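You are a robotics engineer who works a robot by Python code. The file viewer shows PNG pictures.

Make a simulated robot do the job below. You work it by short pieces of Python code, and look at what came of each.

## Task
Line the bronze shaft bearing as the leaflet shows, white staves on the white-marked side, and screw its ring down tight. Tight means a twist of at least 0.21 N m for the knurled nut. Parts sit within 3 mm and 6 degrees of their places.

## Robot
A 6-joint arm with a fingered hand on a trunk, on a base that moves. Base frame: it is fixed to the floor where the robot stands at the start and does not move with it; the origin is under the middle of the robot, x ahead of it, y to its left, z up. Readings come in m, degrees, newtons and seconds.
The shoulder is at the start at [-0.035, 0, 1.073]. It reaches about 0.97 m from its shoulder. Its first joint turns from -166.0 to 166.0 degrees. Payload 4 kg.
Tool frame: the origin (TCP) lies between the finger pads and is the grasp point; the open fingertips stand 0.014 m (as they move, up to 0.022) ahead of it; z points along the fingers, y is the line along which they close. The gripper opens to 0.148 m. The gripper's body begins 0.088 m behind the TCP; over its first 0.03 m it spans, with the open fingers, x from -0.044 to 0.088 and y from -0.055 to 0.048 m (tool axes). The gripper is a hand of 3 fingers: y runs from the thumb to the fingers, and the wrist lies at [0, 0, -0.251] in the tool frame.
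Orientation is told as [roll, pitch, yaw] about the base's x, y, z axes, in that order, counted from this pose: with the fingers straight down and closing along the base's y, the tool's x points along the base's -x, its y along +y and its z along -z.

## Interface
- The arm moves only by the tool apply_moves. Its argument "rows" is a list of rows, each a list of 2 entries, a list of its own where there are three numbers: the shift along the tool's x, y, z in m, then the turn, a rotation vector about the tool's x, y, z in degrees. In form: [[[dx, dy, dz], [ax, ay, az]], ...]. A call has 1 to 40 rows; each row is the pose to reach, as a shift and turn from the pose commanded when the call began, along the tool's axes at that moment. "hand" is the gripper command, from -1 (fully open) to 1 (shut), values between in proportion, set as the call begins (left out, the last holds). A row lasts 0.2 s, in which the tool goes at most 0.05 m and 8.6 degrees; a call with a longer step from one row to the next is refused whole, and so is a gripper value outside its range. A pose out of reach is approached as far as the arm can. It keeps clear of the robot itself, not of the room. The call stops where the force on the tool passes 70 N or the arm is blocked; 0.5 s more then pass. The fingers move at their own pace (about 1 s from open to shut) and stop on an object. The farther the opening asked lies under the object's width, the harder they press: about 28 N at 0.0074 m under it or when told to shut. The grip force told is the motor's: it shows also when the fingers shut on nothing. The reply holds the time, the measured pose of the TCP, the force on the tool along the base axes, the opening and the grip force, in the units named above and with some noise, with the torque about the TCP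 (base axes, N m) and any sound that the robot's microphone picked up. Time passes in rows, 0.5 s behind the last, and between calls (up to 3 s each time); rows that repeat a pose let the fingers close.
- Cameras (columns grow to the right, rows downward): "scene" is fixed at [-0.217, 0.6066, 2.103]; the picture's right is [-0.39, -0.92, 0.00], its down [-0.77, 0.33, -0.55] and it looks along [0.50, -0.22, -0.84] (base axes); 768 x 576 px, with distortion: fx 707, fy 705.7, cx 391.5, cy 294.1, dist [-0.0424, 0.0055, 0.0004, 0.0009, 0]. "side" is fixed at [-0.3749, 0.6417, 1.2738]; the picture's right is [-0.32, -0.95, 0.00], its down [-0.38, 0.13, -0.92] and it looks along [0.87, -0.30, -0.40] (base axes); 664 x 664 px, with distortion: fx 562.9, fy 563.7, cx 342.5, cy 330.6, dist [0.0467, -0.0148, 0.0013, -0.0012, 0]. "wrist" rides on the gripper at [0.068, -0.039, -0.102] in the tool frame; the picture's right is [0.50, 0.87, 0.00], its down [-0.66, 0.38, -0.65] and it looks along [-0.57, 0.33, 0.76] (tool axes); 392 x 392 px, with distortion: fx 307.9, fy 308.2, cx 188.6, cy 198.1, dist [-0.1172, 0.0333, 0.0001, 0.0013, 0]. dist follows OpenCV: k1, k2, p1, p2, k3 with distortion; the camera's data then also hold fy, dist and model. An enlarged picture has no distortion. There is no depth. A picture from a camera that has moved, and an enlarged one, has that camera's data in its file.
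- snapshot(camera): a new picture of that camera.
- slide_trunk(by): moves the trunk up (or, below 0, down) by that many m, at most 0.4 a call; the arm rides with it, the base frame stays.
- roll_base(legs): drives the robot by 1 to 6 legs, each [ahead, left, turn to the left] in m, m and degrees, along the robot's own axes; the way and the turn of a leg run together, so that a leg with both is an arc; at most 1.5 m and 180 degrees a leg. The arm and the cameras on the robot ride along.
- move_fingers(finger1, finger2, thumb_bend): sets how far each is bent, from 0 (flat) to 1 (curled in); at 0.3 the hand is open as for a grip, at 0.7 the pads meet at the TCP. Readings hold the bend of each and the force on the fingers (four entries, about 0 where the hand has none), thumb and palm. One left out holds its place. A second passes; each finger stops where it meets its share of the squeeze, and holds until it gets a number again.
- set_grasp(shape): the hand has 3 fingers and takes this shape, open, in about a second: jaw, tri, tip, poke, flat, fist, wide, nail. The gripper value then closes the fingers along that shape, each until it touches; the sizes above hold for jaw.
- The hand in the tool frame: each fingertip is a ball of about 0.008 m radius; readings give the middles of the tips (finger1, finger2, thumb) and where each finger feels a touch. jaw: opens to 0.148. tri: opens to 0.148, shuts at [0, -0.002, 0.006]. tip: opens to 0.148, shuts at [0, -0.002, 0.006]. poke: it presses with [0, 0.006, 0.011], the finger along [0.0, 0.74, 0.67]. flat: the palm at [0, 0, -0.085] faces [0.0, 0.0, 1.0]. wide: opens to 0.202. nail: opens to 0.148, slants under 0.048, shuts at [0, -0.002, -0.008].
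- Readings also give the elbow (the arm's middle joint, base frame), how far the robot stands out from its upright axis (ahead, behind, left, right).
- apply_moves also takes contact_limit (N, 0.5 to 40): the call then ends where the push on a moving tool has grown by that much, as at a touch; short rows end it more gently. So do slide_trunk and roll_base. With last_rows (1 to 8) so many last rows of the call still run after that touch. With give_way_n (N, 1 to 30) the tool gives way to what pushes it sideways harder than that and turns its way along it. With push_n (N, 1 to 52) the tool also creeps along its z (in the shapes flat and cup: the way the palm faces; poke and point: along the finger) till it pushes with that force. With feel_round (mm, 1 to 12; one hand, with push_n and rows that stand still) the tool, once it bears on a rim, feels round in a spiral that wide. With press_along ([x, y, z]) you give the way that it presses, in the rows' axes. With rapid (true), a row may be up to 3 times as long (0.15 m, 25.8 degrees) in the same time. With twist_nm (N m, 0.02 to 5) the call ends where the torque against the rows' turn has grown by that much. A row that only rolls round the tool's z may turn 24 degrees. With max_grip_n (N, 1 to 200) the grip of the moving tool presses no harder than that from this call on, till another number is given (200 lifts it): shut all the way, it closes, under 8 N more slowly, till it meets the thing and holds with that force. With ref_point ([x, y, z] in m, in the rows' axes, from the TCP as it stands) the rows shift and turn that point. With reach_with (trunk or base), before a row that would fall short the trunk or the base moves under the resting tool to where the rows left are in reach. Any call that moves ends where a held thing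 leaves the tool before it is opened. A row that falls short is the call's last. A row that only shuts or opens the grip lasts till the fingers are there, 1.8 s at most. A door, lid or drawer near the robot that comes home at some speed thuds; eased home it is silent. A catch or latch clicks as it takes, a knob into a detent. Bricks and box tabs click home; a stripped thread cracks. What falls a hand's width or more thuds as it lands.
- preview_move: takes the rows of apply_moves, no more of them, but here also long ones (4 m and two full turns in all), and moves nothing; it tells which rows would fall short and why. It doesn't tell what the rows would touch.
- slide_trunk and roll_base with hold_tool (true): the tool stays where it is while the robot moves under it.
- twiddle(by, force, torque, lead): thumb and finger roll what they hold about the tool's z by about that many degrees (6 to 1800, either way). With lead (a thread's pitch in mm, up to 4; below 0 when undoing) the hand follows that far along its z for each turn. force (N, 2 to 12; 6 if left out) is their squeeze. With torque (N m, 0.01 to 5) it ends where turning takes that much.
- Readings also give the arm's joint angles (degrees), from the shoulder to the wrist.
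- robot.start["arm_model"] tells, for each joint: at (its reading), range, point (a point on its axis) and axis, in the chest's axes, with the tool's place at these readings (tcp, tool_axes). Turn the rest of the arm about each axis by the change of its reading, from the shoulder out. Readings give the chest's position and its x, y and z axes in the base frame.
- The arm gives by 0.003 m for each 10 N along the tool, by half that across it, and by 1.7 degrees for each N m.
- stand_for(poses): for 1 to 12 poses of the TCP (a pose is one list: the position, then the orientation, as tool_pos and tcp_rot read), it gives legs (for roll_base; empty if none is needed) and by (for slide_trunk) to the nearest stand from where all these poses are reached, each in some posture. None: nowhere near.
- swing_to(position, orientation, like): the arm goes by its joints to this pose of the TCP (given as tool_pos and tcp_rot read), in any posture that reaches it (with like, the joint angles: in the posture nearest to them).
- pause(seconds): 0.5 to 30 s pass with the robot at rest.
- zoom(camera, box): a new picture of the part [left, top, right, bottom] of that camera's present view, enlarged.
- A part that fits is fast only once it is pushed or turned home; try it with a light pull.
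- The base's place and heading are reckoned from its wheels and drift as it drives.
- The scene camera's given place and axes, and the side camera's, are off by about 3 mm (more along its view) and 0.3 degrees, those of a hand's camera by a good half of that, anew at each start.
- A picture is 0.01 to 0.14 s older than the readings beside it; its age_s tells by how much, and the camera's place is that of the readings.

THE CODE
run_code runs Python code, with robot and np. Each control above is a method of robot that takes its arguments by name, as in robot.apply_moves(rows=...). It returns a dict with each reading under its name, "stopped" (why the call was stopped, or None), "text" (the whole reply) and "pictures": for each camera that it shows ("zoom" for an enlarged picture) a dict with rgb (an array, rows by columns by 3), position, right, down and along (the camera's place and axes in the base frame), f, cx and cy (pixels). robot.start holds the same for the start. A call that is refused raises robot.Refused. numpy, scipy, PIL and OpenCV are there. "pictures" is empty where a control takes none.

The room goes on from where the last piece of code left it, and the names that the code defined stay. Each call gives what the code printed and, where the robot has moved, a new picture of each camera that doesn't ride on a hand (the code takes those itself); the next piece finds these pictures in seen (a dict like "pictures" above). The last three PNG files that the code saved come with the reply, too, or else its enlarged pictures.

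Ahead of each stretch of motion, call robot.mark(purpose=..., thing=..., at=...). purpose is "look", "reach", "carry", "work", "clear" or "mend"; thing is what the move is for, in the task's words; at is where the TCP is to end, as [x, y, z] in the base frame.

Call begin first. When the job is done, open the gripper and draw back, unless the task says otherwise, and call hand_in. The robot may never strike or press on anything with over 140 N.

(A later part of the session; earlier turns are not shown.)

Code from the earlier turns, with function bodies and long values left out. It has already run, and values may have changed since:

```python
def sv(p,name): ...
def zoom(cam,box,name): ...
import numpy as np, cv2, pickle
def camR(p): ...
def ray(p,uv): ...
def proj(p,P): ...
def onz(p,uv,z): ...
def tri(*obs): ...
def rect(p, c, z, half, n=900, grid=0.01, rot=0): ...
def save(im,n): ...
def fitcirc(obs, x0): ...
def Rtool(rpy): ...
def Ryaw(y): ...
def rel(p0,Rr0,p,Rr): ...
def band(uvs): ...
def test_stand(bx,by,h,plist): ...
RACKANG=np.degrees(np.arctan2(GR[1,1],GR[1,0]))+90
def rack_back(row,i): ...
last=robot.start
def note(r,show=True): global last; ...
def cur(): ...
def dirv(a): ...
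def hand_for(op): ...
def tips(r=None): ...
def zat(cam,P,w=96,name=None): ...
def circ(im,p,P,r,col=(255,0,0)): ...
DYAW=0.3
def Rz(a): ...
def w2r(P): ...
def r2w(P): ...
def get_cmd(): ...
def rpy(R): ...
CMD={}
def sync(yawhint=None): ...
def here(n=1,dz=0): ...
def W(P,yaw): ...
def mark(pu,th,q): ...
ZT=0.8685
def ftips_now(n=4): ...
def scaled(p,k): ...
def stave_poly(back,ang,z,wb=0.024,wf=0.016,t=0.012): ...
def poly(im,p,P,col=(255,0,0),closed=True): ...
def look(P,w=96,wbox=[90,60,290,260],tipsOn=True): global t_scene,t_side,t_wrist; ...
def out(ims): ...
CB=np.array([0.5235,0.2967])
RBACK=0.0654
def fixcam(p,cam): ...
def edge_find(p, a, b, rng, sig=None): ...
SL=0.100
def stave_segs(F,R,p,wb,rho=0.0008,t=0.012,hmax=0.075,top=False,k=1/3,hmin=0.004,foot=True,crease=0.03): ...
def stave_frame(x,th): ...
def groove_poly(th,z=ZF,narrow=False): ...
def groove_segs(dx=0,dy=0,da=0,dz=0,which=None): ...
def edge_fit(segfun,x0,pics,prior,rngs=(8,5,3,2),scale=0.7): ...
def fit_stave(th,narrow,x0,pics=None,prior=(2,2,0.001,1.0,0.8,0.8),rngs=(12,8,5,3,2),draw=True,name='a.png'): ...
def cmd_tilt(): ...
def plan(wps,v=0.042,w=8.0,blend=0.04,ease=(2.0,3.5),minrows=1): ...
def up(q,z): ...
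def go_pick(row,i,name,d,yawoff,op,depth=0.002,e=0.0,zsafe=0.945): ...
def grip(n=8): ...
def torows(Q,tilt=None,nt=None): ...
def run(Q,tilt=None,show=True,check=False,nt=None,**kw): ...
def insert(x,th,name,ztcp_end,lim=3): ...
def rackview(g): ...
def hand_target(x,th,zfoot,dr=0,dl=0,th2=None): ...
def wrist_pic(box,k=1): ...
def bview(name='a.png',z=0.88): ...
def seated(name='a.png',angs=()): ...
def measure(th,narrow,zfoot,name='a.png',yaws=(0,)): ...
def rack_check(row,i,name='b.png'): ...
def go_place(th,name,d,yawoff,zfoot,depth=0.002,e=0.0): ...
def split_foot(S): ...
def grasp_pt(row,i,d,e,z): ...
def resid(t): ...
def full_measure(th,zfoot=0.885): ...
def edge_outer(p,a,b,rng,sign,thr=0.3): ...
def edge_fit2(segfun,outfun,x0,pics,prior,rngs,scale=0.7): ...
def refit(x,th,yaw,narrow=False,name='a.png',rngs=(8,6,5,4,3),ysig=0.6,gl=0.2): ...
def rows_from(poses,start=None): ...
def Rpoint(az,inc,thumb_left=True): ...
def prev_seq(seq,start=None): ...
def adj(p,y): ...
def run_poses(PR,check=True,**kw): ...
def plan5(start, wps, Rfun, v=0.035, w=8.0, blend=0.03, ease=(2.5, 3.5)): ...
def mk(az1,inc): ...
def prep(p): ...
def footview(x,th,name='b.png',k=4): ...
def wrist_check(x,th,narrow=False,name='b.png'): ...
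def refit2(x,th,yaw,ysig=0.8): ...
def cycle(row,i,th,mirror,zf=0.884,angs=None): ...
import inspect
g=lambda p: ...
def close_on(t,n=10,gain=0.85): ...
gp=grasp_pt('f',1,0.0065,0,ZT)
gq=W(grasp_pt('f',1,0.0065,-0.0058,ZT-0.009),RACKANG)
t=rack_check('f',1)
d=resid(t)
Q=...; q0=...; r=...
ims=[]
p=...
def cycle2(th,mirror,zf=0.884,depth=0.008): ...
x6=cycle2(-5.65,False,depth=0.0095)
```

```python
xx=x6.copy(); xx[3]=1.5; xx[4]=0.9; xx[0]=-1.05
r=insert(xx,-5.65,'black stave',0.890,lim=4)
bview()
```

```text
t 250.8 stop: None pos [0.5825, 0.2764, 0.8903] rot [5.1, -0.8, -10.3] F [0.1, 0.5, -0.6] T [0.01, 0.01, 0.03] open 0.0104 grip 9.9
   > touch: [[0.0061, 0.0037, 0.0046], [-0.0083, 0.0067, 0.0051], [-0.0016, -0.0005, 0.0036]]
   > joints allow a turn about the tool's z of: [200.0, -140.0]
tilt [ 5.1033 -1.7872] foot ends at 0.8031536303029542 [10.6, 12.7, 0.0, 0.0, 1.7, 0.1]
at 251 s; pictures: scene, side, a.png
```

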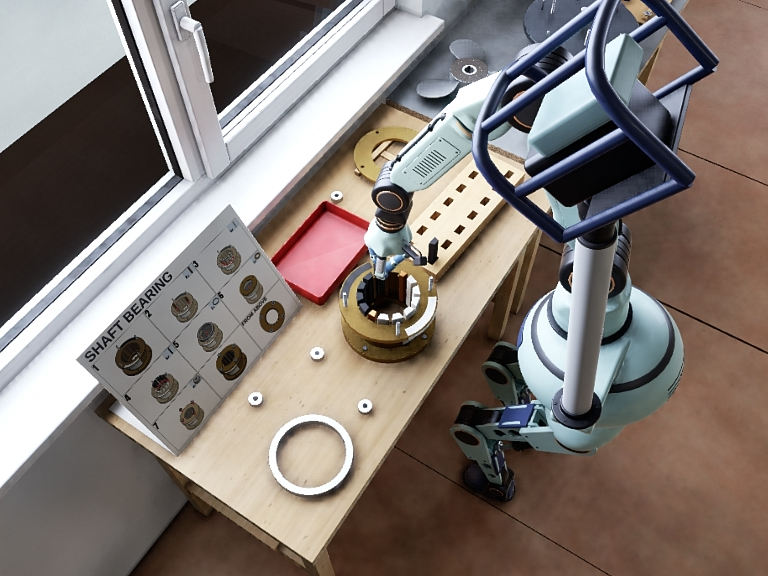

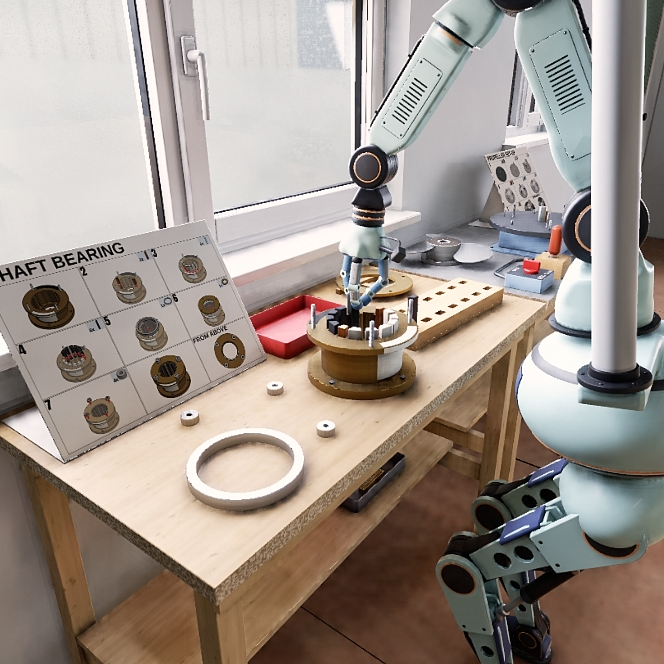

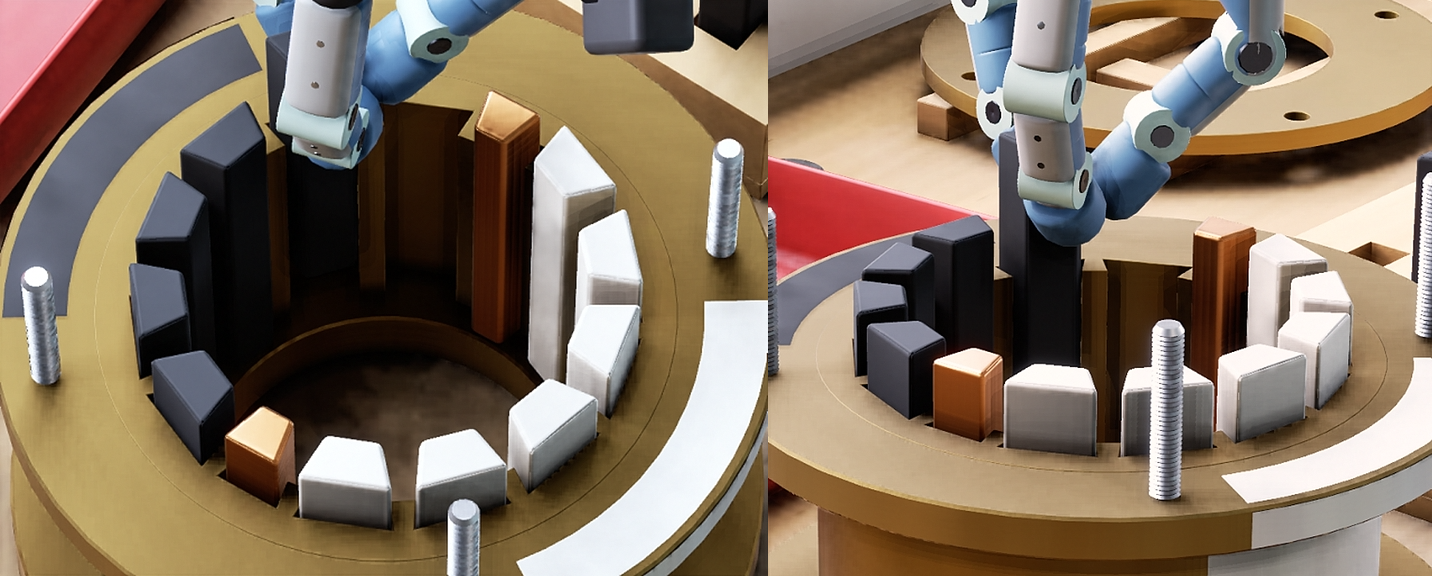

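```python
def plan_from(q0,wps,**k):
    sv_=dict(CMD); CMD.update(p=np.array(q0[:3]),yaw=q0[3])
    try: return plan(wps,**k)
    finally: CMD.update(sv_)
def go_place(th,name,d,yawoff,zfoot,depth=0.002,e=0.0):
    tgt=np.r_[CB+(RBACK-d)*dirv(th)+e*dirv(th+90)-[0.0008,0],zfoot+SL-depth]; q=W(tgt,th+yawoff); q0=here()[0]
    zs=0.906+SL-depth+0.016
    Q0=np.array([q0+[0,0,z,0] for z in (0.002,0.006,0.011,0.017,0.024,0.032)])
    Q=np.vstack([Q0,plan_from(Q0[-1],[up(q0,zs),up(q,zs),q],blend=[0.03,0.02],ease=(1.2,4),w=8.4,v=0.036)])
    mark('carry',name,q)
    r=run(Q,check=True); print(len(Q),'rows; aim',q,r['fingertips'],r['finger forces'])
    return r
gq=go_pick('n',0,'black stave',0.0065,0,0.033,depth=0.0085,e=-0.0058)
if not last['stopped']:
    seated('d.png',angs=(-5.65,21))
    t=rack_check('n',0);d=resid(t);print('off centre',d[:2])
    if np.linalg.norm(d[:2])<3.5:
        r=close_on(d+np.array([0.2,0.4,0]))
        if min(r['finger forces'][:2])>4: x7=cycle2(-32.35,False,depth=0.009)
```

```text
t 253.8 stop: None pos [0.6207, 0.1362, 0.8597] rot [-0.1, -0.3, 29.5] F [0.2, -0.3, -0.3] T [0.01, 0.04, -0.01] open 0.033 grip 0.0
   > joints allow a turn about the tool's z of: [260.0, -80.0]
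13 rows; aim [ 0.6216  0.1358  0.8595 29.4618] [[0.0208, 0.0126, 0.006], [-0.0209, 0.013, 0.0064], [0.0001, -0.0241, 0.0058]]
wrist sees the stave shifted (tool frame, mm) [-1.075   1.0391] yaw 0.0 (9, 0.26)
off centre [0.425  1.0312]
t 255.6 stop: None pos [0.6196, 0.1372, 0.8586] rot [0.0, -0.3, 29.5] F [-1.5, 0.3, 0.1] T [0.01, 0.02, -0.03] open 0.0111 grip 10.1
   > mean force: [0.04, 0.21, 0.04]
   > touch: [[0.0066, 0.0041, 0.0051], [-0.0078, 0.0055, 0.006], [-0.0028, -0.0035, 0.0059]]
   > joints allow a turn about the tool's z of: [260.0, -80.0]
[[0.0125, 0.0045, 0.0048], [-0.0131, 0.0063, 0.0045], [-0.0001, -0.0096, 0.0041]] [9.1, 9.6, 0.0, 0.1, 4.9, 0.0]
t 260.3 stop: None pos [0.5731, 0.251, 0.9745] rot [-0.1, -0.2, -35.7] F [0.4, -0.4, -0.3] T [-0.01, -0.02, 0.03] open 0.0103 grip 10.3
   > touch: [[0.0059, 0.006, 0.0061], [-0.0085, 0.0071, 0.0057], [-0.0025, -0.0029, 0.0039]]
   > joints allow a turn about the tool's z of: [170.0, -170.0]
21 rows; aim [  0.5721   0.2516   0.9745 -35.65  ] [[0.0107, 0.0053, 0.0054], [-0.013, 0.007, 0.0067], [0.0004, -0.009, 0.0043]] [11.3, 12.1, 0.0, 0.1, 1.6, 0.0]
stave: foot r -1.37 l -4.22 z 0.8853 yaw 4.8 top r 1.37 l 0.02 (39, 0.25)
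wrist: shift [-0.9667  0.9349] yaw 2.2 inset 0.37 (16, 0.17)
final: foot r -1.40 l -4.15 z 0.8854 yaw 3.9 top r 1.41 l 0.13 (39, 0.3)
at 260 s; pictures: scene, side, a.png, b.png, c.png
```

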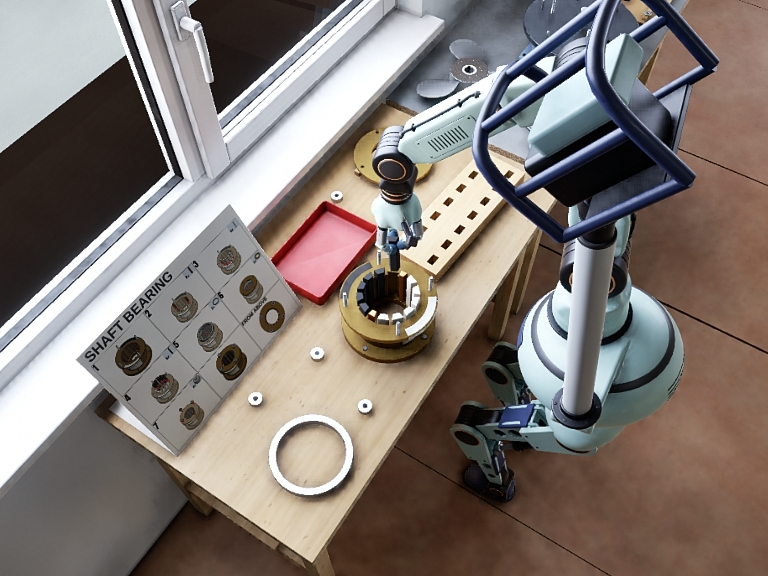

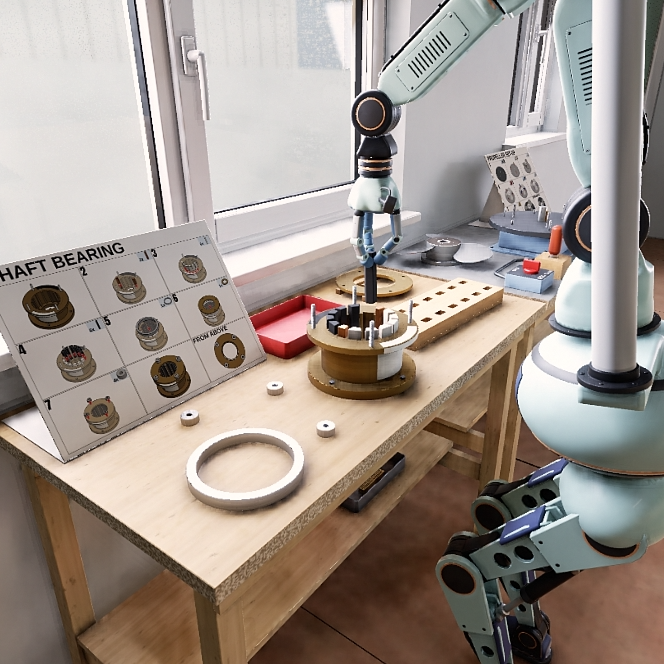

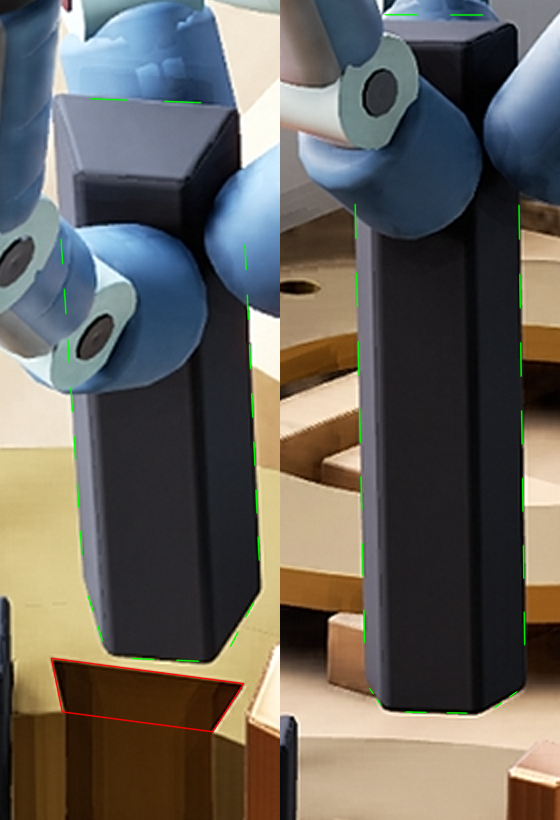

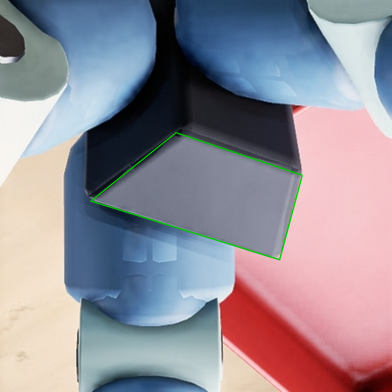

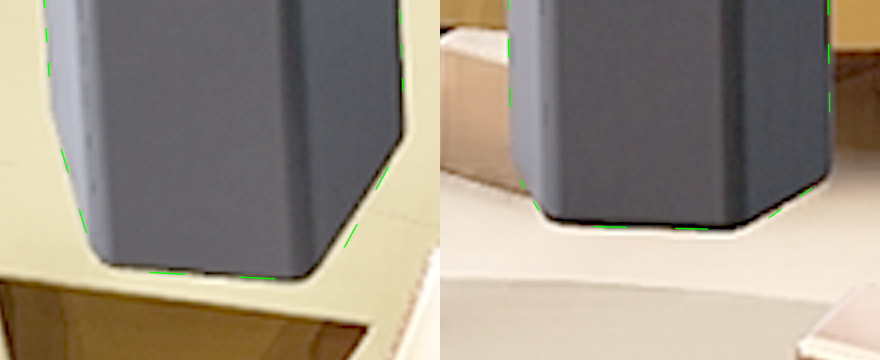

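```python
xx=x7.copy(); xx[3]=2.8
r=insert(xx,-32.35,'black stave',0.900,lim=4)
bview()
```

```text
t 264.6 stop: None pos [0.5711, 0.2529, 0.8992] rot [2.6, -1.4, -38.4] F [-0.5, -0.7, -0.2] T [0.02, 0.04, 0.04] open 0.0089 grip 9.8
   > touch: [[0.0058, 0.0058, 0.0057], [-0.0087, 0.0067, 0.0059], [-0.0018, -0.0017, 0.0049]]
   > joints allow a turn about the tool's z of: [160.0, -180.0]
tilt [ 1.0636 -2.7297] foot ends at 0.8105997388367421 [11.5, 11.9, 0.0, 0.0, 1.8, 0.0]
at 265 s; pictures: scene, side, a.png
```

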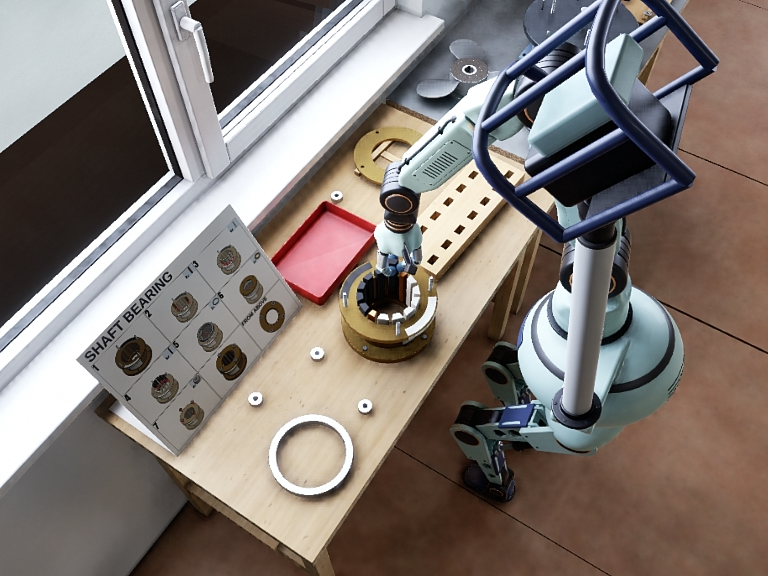

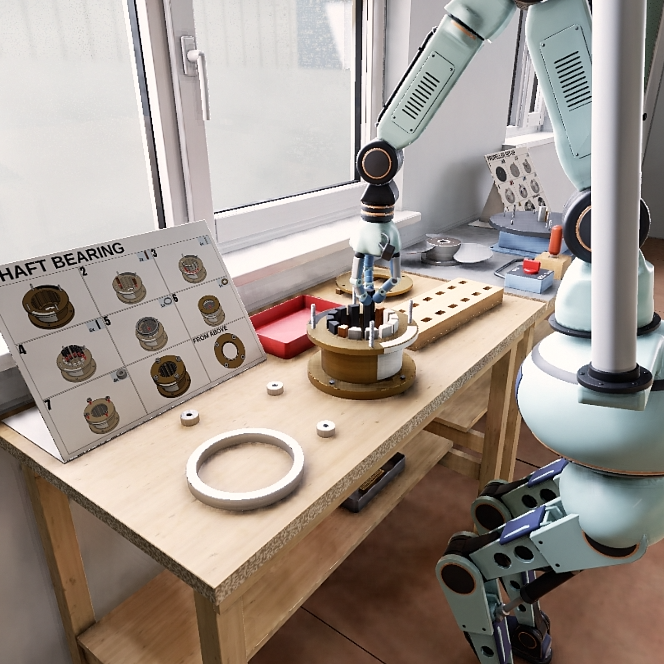

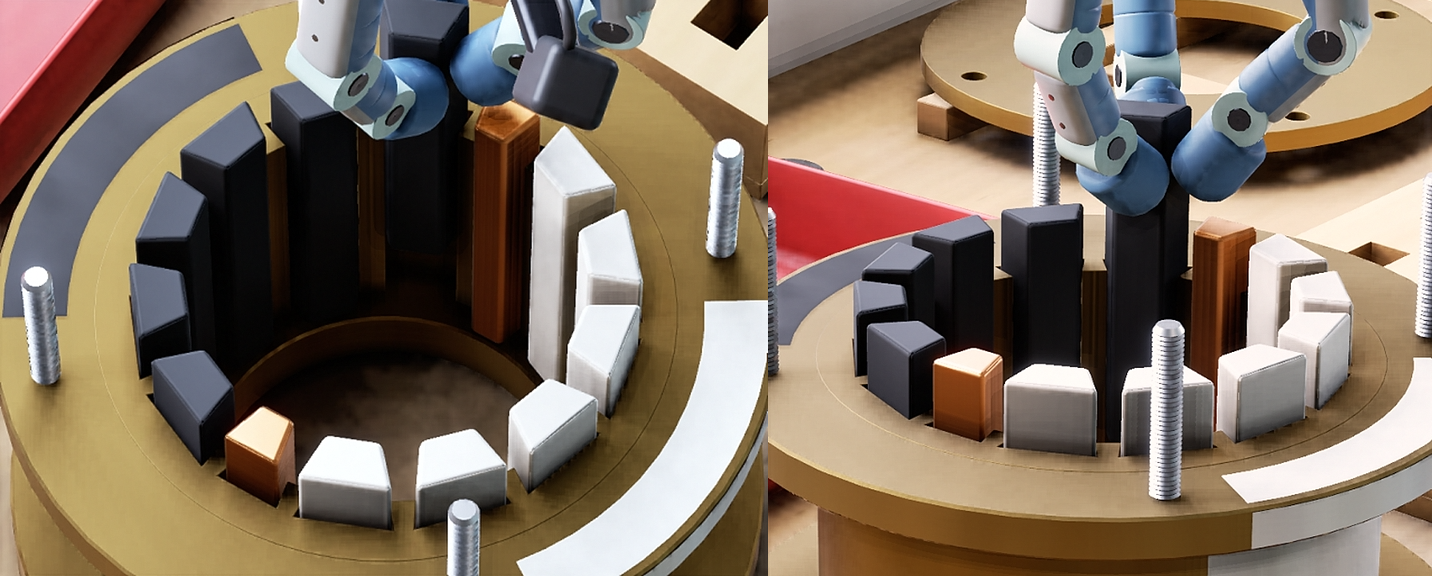

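```python
SP=np.array([0.2977,0.5572]); YS=-25.7
q0=here()[0]; qh=W(np.r_[SP,0.825],YS); qm=W(np.r_[CB+(SP-CB)*0.72,0.945],YS)
Q=plan([up(q0,0.945),qm,qh],blend=[0.022,0.06],ease=(3.2,3.5))
mark('reach','spacer ring',W(np.r_[SP,0.776],YS))
r=run(Q,hand=-1,check=True,max_grip_n=200); print(len(Q),r['fingertips'])
print({k:v for k,v in r.items() if k not in('pictures','text')})
r=note(robot.set_grasp(shape='wide')); print(r['text'])
seated('a.png',angs=(-32.35,-5.65,21,47.7,74.35,101))
```

```text
t 268.2 stop: None pos [0.3012, 0.5505, 0.825] rot [0.1, 0.0, -26.1] F [0.0, -0.3, 0.2] T [0.0, -0.01, -0.03] open 0.148 grip 0.1
   > joints allow a turn about the tool's z of: [130.0, -200.0]
16 [[0.0705, 0.0416, 0.0059], [-0.0709, 0.0413, 0.0065], [0.0002, -0.0819, 0.0057]]
{'stopped': None, 'time_s': 268.2, 'tool_pos': [0.3012, 0.5505, 0.825], 'tcp_rot': [0.1, 0.0, -26.1], 'wrist_force': [0.0, -0.3, 0.2], 'ft_torque': [0.0, -0.01, -0.03], 'opening': 0.148, 'grasp_force': 0.1, 'shape': 'jaw', 'bend': [0.29, 0.3, 0.3], 'finger forces': [0.0, 0.0, 0.0, 0.0, 0.0, 0.1], 'fingertips': [[0.0705, 0.0416, 0.0059], [-0.0709, 0.0413, 0.0065], [0.0002, -0.0819, 0.0057]], 'joint angles': [-55.0, 44.0, 0.0, 83.9, -10.9, 47.0, 36.3], 'elbow': [0.3459, 0.2761, 1.2826], "joints allow a turn about the tool's z of": [130.0, -200.0], 'trunk travel left (down, up)': [-0.225, 0.092], 'robot x, y, heading': [0.3554, -0.0142, 38.0], 'stands out': [0.385, 0.302, 0.57, 0.26], 'chest position': [0.3061, -0.0546, 1.0776], 'chest axes': [[0.776, 0.6078, -0.1686], [-0.6166, 0.7873, 0.0001], [0.1328, 0.1039, 0.9857]]}
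t 269.1 stop: None pos [0.301, 0.5506, 0.8249] rot [0.1, 0.0, -26.1] F [0.2, -0.1, -0.3] T [0.01, 0.0, -0.02] open 0.2017 grip 0.2
time_s: 269.1
tool_pos: [0.301, 0.5506, 0.8249]
tcp_rot: [0.1, 0.0, -26.1]
wrist_force: [0.2, -0.1, -0.3]
ft_torque: [0.01, 0.0, -0.02]
opening: 0.2017
grasp_force: 0.2
shape: wide
bend: [0.04, 0.05, 0.0]
finger forces: [0.0, 0.1, 0.1, 0.0, 0.1, 0.0]
fingertips: [[0.0955, 0.0557, -0.0119], [-0.0953, 0.0543, -0.0109], [-0.0007, -0.1095, -0.013]]
joint angles: [-55.0, 44.0, 0.0, 84.0, -10.9, 46.9, 36.3]
elbow: [0.3432, 0.2765, 1.2835]
trunk travel left (down, up): [-0.225, 0.092]
robot x, y, heading: [0.3554, -0.0142, 38.0]
stands out: [0.409, 0.302, 0.599, 0.26]
chest position: [0.306, -0.0545, 1.0776]
chest axes: [[0.776, 0.6078, -0.1686], [-0.6166, 0.7873, 0.0], [0.1327, 0.104, 0.9857]]
at 269 s; pictures: scene, side, a.png
```

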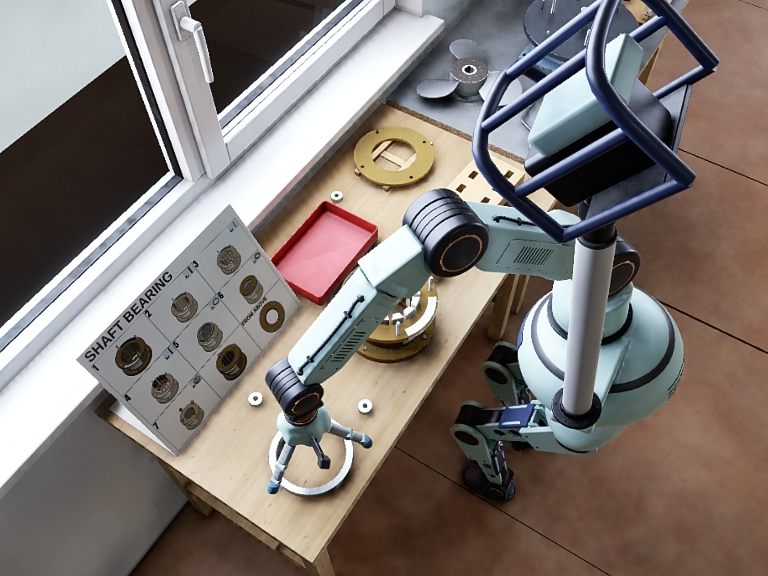

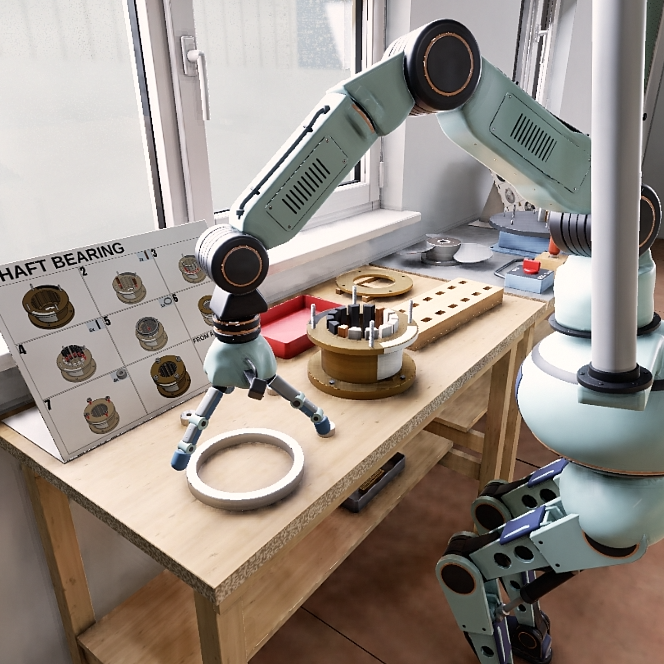

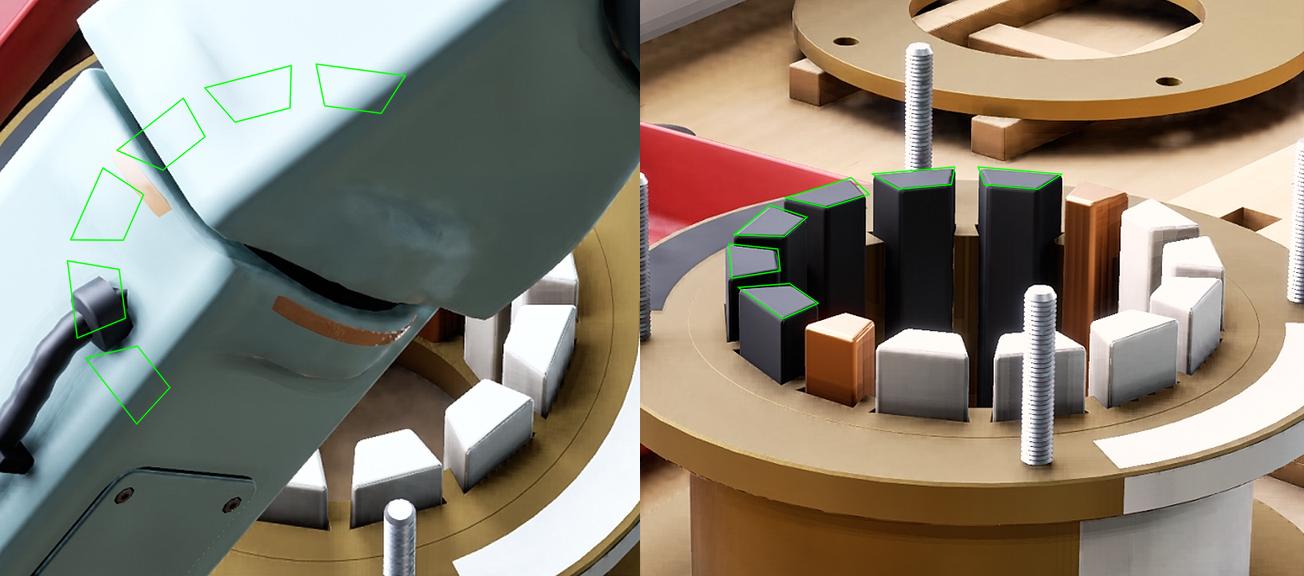

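```python
Pw=r2w(CMD['p']); Rw=Rz(DYAW)@CMD['R']
tips=np.array(last['fingertips'])@Rw.T+Pw
ims=[]
for c,w in (('scene',170),('side',190)):
    p=fixcam(zat(c,Pw-[0,0,0.0],w),c); im=p['rgb'].copy()
    for t_ in tips: cv2.circle(im,tuple(proj(p,t_).round().astype(int)),3,(255,0,0),-1)
    poly(im,p,circ(SP,0.0822,0.7793),(0,255,0)); 
    ims.append(im)
save(np.hstack([ims[0],ims[1][44:620]]),'a.png')
p=robot.zoom(camera='scene',box=[70,200,310,460])['pictures']['zoom']; save(cv2.resize(p['rgb'],None,fx=1.6,fy=1.6,interpolation=cv2.INTER_CUBIC),'b.png')
p=robot.snapshot(camera='wrist')['pictures']['wrist']; save(cv2.resize(p['rgb'],None,fx=2,fy=2,interpolation=cv2.INTER_CUBIC),'c.png')
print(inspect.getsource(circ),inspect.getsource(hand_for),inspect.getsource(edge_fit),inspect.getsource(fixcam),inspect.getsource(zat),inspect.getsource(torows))
```

```text
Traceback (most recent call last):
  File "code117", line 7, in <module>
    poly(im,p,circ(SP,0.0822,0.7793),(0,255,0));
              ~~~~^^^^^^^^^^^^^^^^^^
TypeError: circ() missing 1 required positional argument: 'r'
at 269 s; pictures: 624_zoom.png
```

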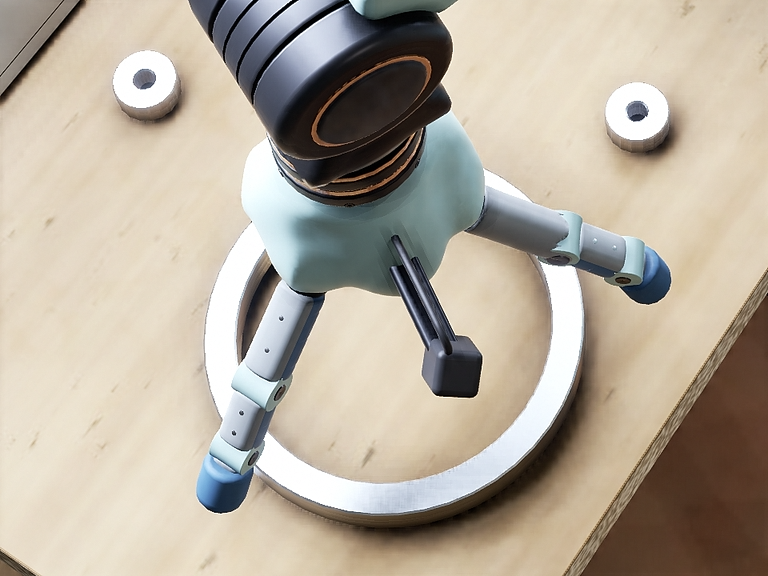

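```python
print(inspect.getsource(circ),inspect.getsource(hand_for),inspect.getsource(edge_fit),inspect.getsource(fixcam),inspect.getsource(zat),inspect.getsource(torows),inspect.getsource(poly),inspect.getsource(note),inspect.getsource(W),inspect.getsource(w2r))
def circle3(c,r,z,n=90,a0=0,a1=360):
    a=np.radians(np.linspace(a0,a1,n)); return np.c_[c[0]+r*np.cos(a),c[1]+r*np.sin(a),np.full(n,z)]
ims=[]
for c,w in (('scene',170),('side',190)):
    p=fixcam(zat(c,Pw-[0,0,0.0],w),c); im=p['rgb'].copy()
    for t_ in tips: cv2.circle(im,tuple(proj(p,t_).round().astype(int)),3,(255,0,0),-1)
    poly(im,p,circle3(SP,0.0822,0.7793),(0,255,0)); 
    ims.append(im)
save(np.hstack([ims[0],ims[1][44:620]]),'a.png')
p=robot.zoom(camera='scene',box=[70,200,310,460])['pictures']['zoom']; save(cv2.resize(p['rgb'],None,fx=1.6,fy=1.6,interpolation=cv2.INTER_CUBIC),'b.png')
p=robot.snapshot(camera='wrist')['pictures']['wrist']; save(cv2.resize(p['rgb'],None,fx=2,fy=2,interpolation=cv2.INTER_CUBIC),'c.png')
```

```text
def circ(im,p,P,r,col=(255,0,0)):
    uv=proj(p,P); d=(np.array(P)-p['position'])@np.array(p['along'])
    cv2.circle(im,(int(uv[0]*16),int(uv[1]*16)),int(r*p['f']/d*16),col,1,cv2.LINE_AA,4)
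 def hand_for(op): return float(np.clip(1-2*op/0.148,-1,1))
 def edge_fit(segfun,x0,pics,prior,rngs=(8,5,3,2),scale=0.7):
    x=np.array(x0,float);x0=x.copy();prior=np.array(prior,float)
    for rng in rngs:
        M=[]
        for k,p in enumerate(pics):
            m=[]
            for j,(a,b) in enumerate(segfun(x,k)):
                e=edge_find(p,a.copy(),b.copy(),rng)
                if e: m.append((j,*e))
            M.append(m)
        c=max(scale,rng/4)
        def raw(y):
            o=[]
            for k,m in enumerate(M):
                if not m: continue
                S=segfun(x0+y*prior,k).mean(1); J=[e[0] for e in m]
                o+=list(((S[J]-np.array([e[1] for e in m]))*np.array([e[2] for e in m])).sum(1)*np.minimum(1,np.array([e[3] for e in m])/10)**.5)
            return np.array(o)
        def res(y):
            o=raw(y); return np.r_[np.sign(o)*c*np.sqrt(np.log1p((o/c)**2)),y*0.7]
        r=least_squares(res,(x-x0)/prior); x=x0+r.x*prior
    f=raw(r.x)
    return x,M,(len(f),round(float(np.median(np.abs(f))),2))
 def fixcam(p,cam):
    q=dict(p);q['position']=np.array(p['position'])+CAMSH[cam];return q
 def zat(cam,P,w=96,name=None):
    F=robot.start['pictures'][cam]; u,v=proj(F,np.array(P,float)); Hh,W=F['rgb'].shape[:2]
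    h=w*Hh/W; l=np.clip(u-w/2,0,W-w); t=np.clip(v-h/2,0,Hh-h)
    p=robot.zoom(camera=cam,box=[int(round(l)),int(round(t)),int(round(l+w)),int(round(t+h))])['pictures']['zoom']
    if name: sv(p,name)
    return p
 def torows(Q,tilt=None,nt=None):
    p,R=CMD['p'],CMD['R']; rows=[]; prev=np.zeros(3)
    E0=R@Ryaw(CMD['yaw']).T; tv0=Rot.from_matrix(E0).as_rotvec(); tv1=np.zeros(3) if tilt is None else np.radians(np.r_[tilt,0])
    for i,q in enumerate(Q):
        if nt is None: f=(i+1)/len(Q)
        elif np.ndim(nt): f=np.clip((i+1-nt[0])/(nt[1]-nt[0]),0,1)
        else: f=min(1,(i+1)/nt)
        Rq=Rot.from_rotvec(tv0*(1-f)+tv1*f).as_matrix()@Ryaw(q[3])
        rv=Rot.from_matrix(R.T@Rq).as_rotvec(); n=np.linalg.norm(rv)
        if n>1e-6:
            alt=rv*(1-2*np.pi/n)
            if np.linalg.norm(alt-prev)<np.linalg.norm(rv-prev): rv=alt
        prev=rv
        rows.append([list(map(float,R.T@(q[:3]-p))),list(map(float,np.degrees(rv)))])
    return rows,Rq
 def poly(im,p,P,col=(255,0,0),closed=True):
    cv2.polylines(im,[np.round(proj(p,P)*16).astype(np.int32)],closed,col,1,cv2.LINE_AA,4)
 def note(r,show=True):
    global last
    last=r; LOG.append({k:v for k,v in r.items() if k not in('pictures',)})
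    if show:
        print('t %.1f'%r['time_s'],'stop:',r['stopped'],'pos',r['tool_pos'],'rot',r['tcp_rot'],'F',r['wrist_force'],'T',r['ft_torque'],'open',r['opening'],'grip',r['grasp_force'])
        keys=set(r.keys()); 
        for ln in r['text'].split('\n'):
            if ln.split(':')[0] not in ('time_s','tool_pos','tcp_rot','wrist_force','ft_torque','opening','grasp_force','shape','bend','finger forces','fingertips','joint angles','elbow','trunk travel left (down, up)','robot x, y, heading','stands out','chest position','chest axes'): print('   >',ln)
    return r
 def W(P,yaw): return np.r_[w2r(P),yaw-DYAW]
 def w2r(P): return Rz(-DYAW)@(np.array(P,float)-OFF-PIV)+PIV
at 269 s; pictures: a.png, b.png, c.png
```

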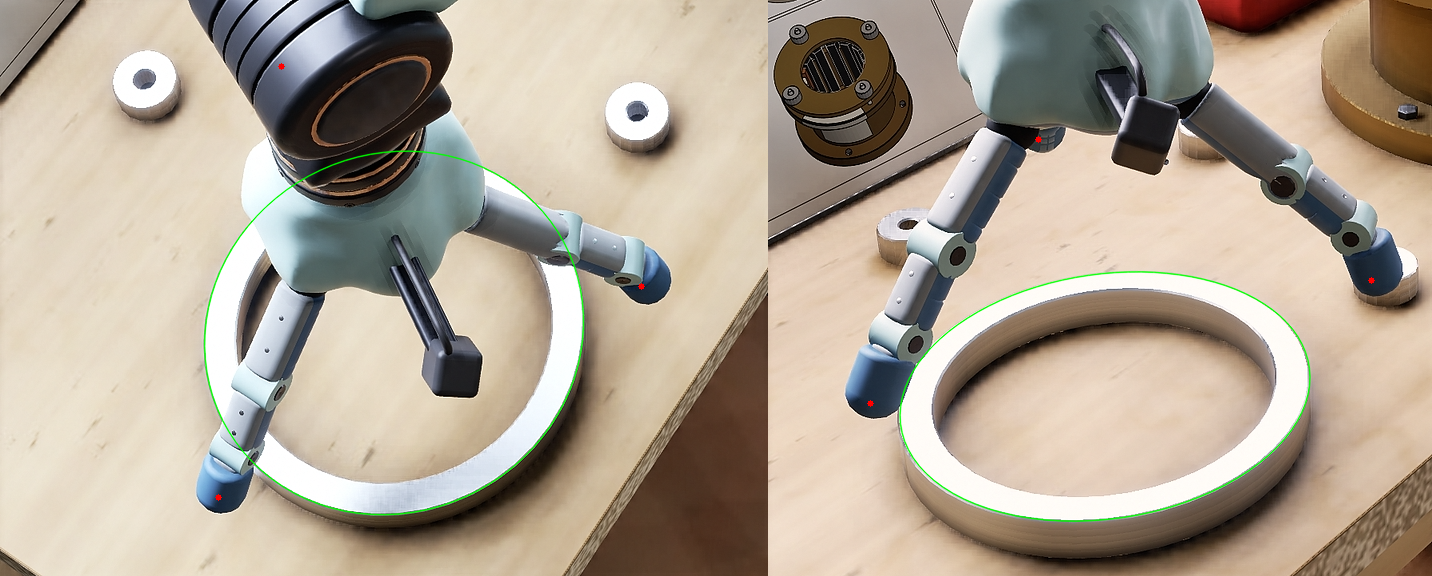

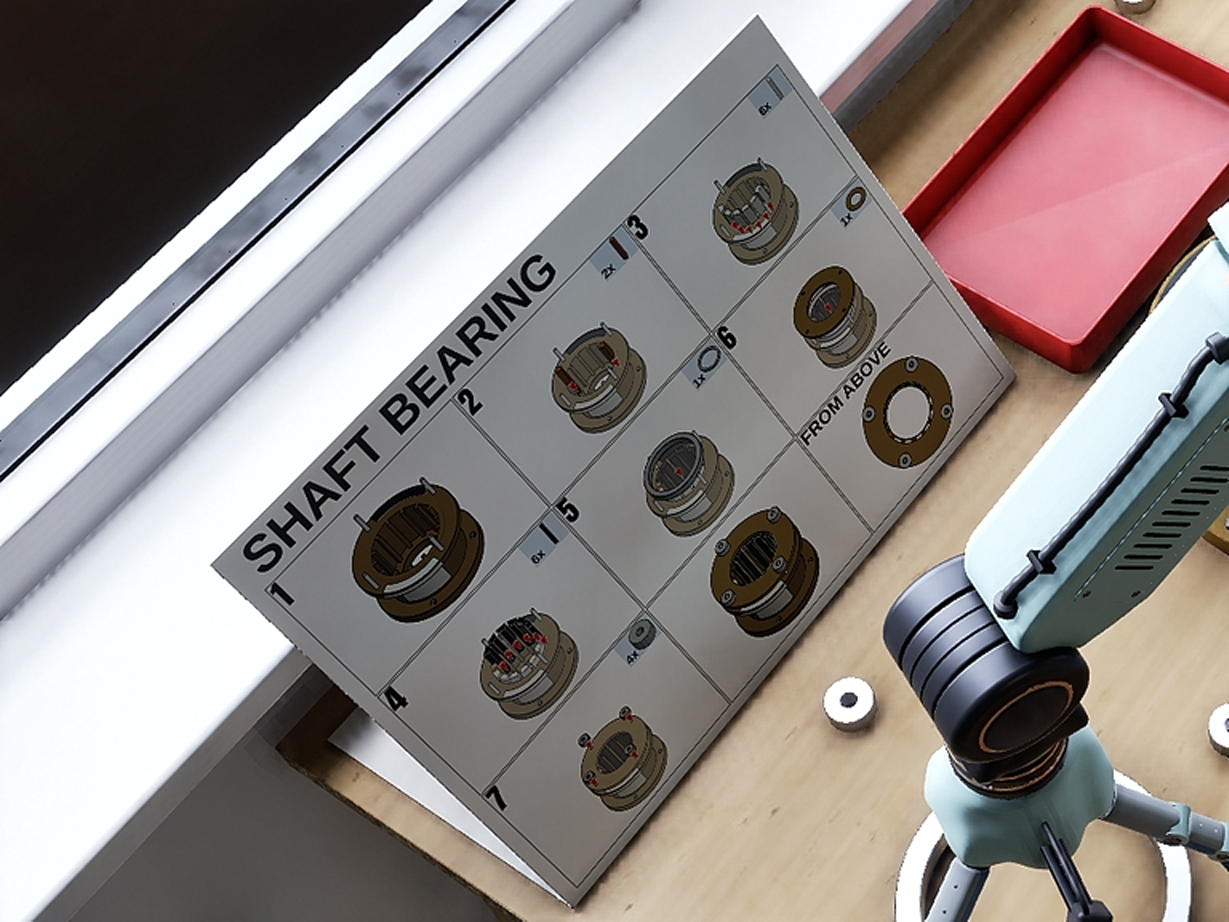

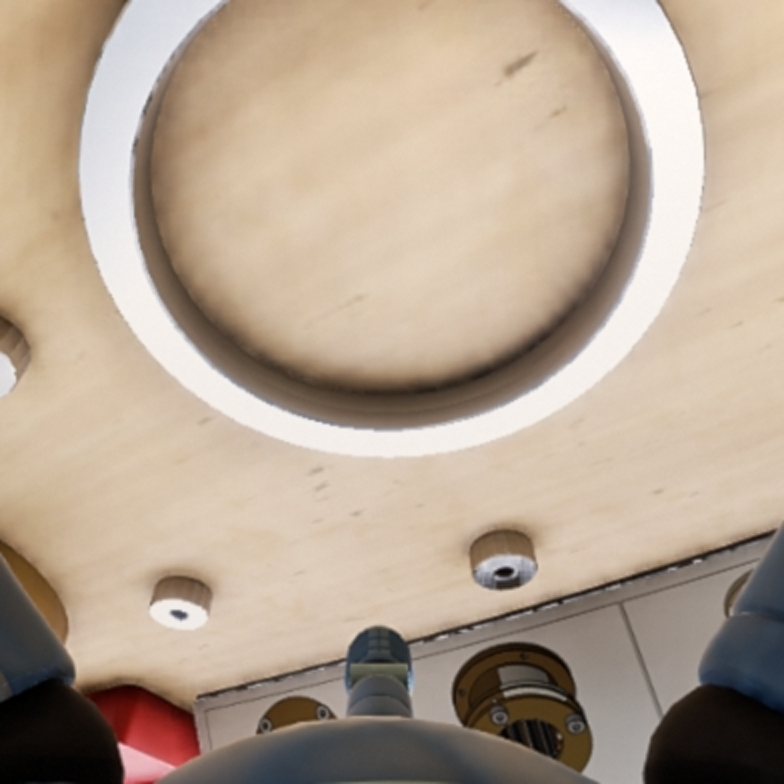

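```python
def hand_w(op): return float(np.clip(1-2*op/0.202,-1,1))
q=W(np.r_[SP+[0.0005,-0.0010],0.7762],YS)
Q=plan([q],v=0.02,ease=(2,2.5))
r=run(Q,hand=hand_w(0.182)); print(len(Q),r['fingertips'],r['bend'])
def tipview(P,w=(150,170),name='a.png',extra=None,gam=1.0):
    Pw=r2w(CMD['p']); Rw=Rz(DYAW)@CMD['R']; tips=np.array(last['fingertips'])@Rw.T+Pw; ims=[]
    for c,w_ in zip(('scene','side'),w):
        p=fixcam(zat(c,P,w_),c); im=(255*(p['rgb']/255.)**gam).astype(np.uint8)
        for t_ in tips: cv2.circle(im,tuple(proj(p,t_).round().astype(int)),2,(255,0,0),-1)
        for E in (extra or []): poly(im,p,E,(0,255,0))
        ims.append(im)
    save(np.hstack([ims[0],ims[1][44:620]]),name); return tips
print(tipview(np.r_[SP,0.785]))
```

```text
t 270.7 stop: None pos [0.3026, 0.5491, 0.7764] rot [0.1, 0.0, -26.2] F [-0.2, 0.6, -0.2] T [0.02, -0.01, 0.01] open 0.1816 grip 0.0
   > joints allow a turn about the tool's z of: [130.0, -210.0]
6 [[0.086, 0.0488, -0.0049], [-0.0859, 0.0505, -0.0055], [-0.0003, -0.0982, -0.0051]] [0.16, 0.16, 0.11]
[[0.2419 0.6375 0.7811]
 [0.3975 0.5645 0.7817]
 [0.2559 0.4676 0.7813]]
at 271 s; pictures: scene, side, a.png
```

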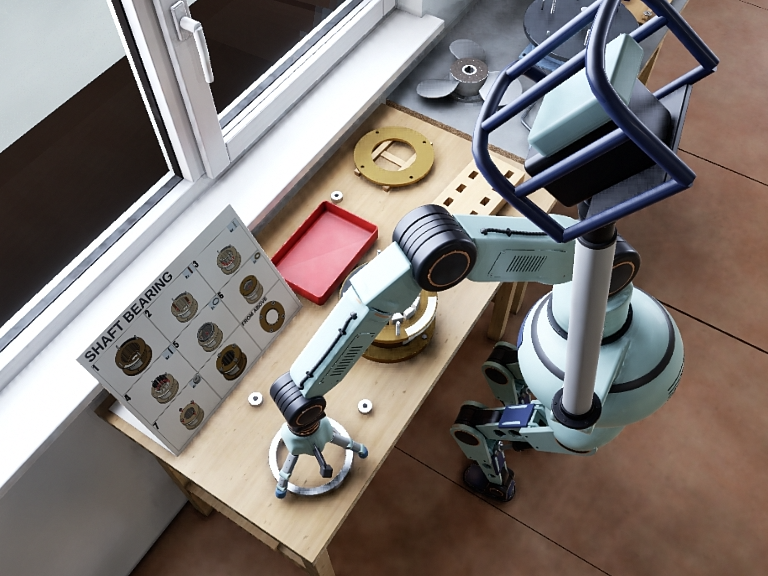

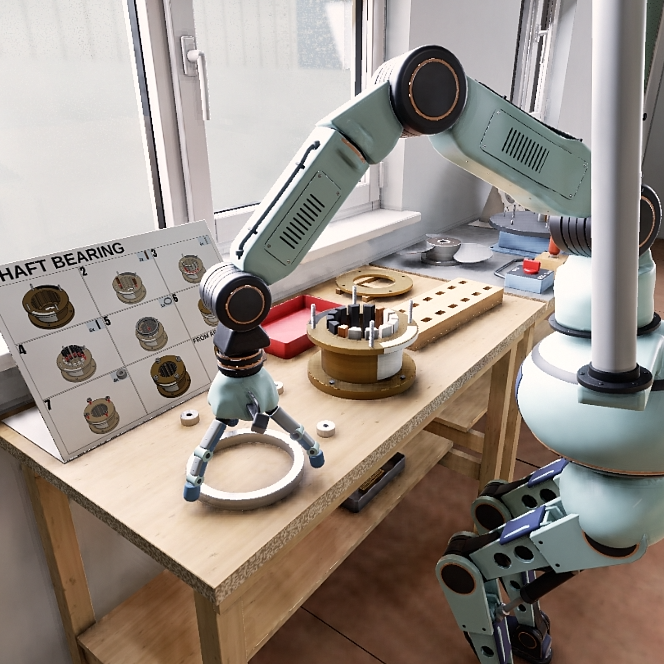

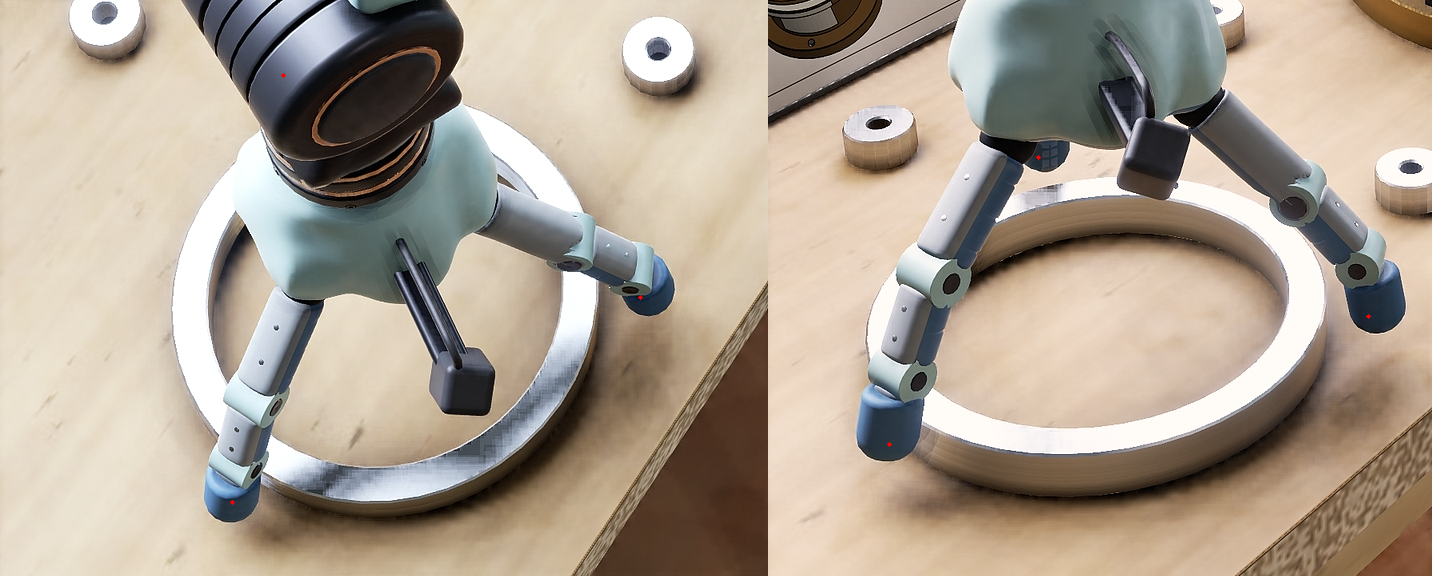

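```python
q=W(np.r_[SP+[0.0003,0.0003],0.774],YS)
r=run(np.array([q]*5),hand=1); print(r['fingertips'],r['finger forces'])
print(tipview(np.r_[SP,0.785]))
```

```text
t 272.2 stop: None pos [0.305, 0.5506, 0.774] rot [0.2, -0.1, -26.2] F [2.6, -1.0, 2.0] T [0.01, 0.04, -0.04] open 0.1636 grip 27.7
   > mean force: [-0.11, 0.0, 0.59]
   > touch: [[0.0762, 0.0425, -0.0037], [-0.0664, 0.0379, -0.004], [0.0003, -0.0825, -0.0032]]
   > joints allow a turn about the tool's z of: [130.0, -210.0]
[[0.0811, 0.0471, -0.0024], [-0.0733, 0.0425, 0.005], [0.0002, -0.089, 0.0018]] [2.7, 4.9, 0.0, 0.1, 4.3, 0.0]
[[0.2453 0.6351 0.7764]
 [0.3825 0.564  0.769 ]
 [0.2592 0.4774 0.7722]]
at 272 s; pictures: scene, side, a.png
```

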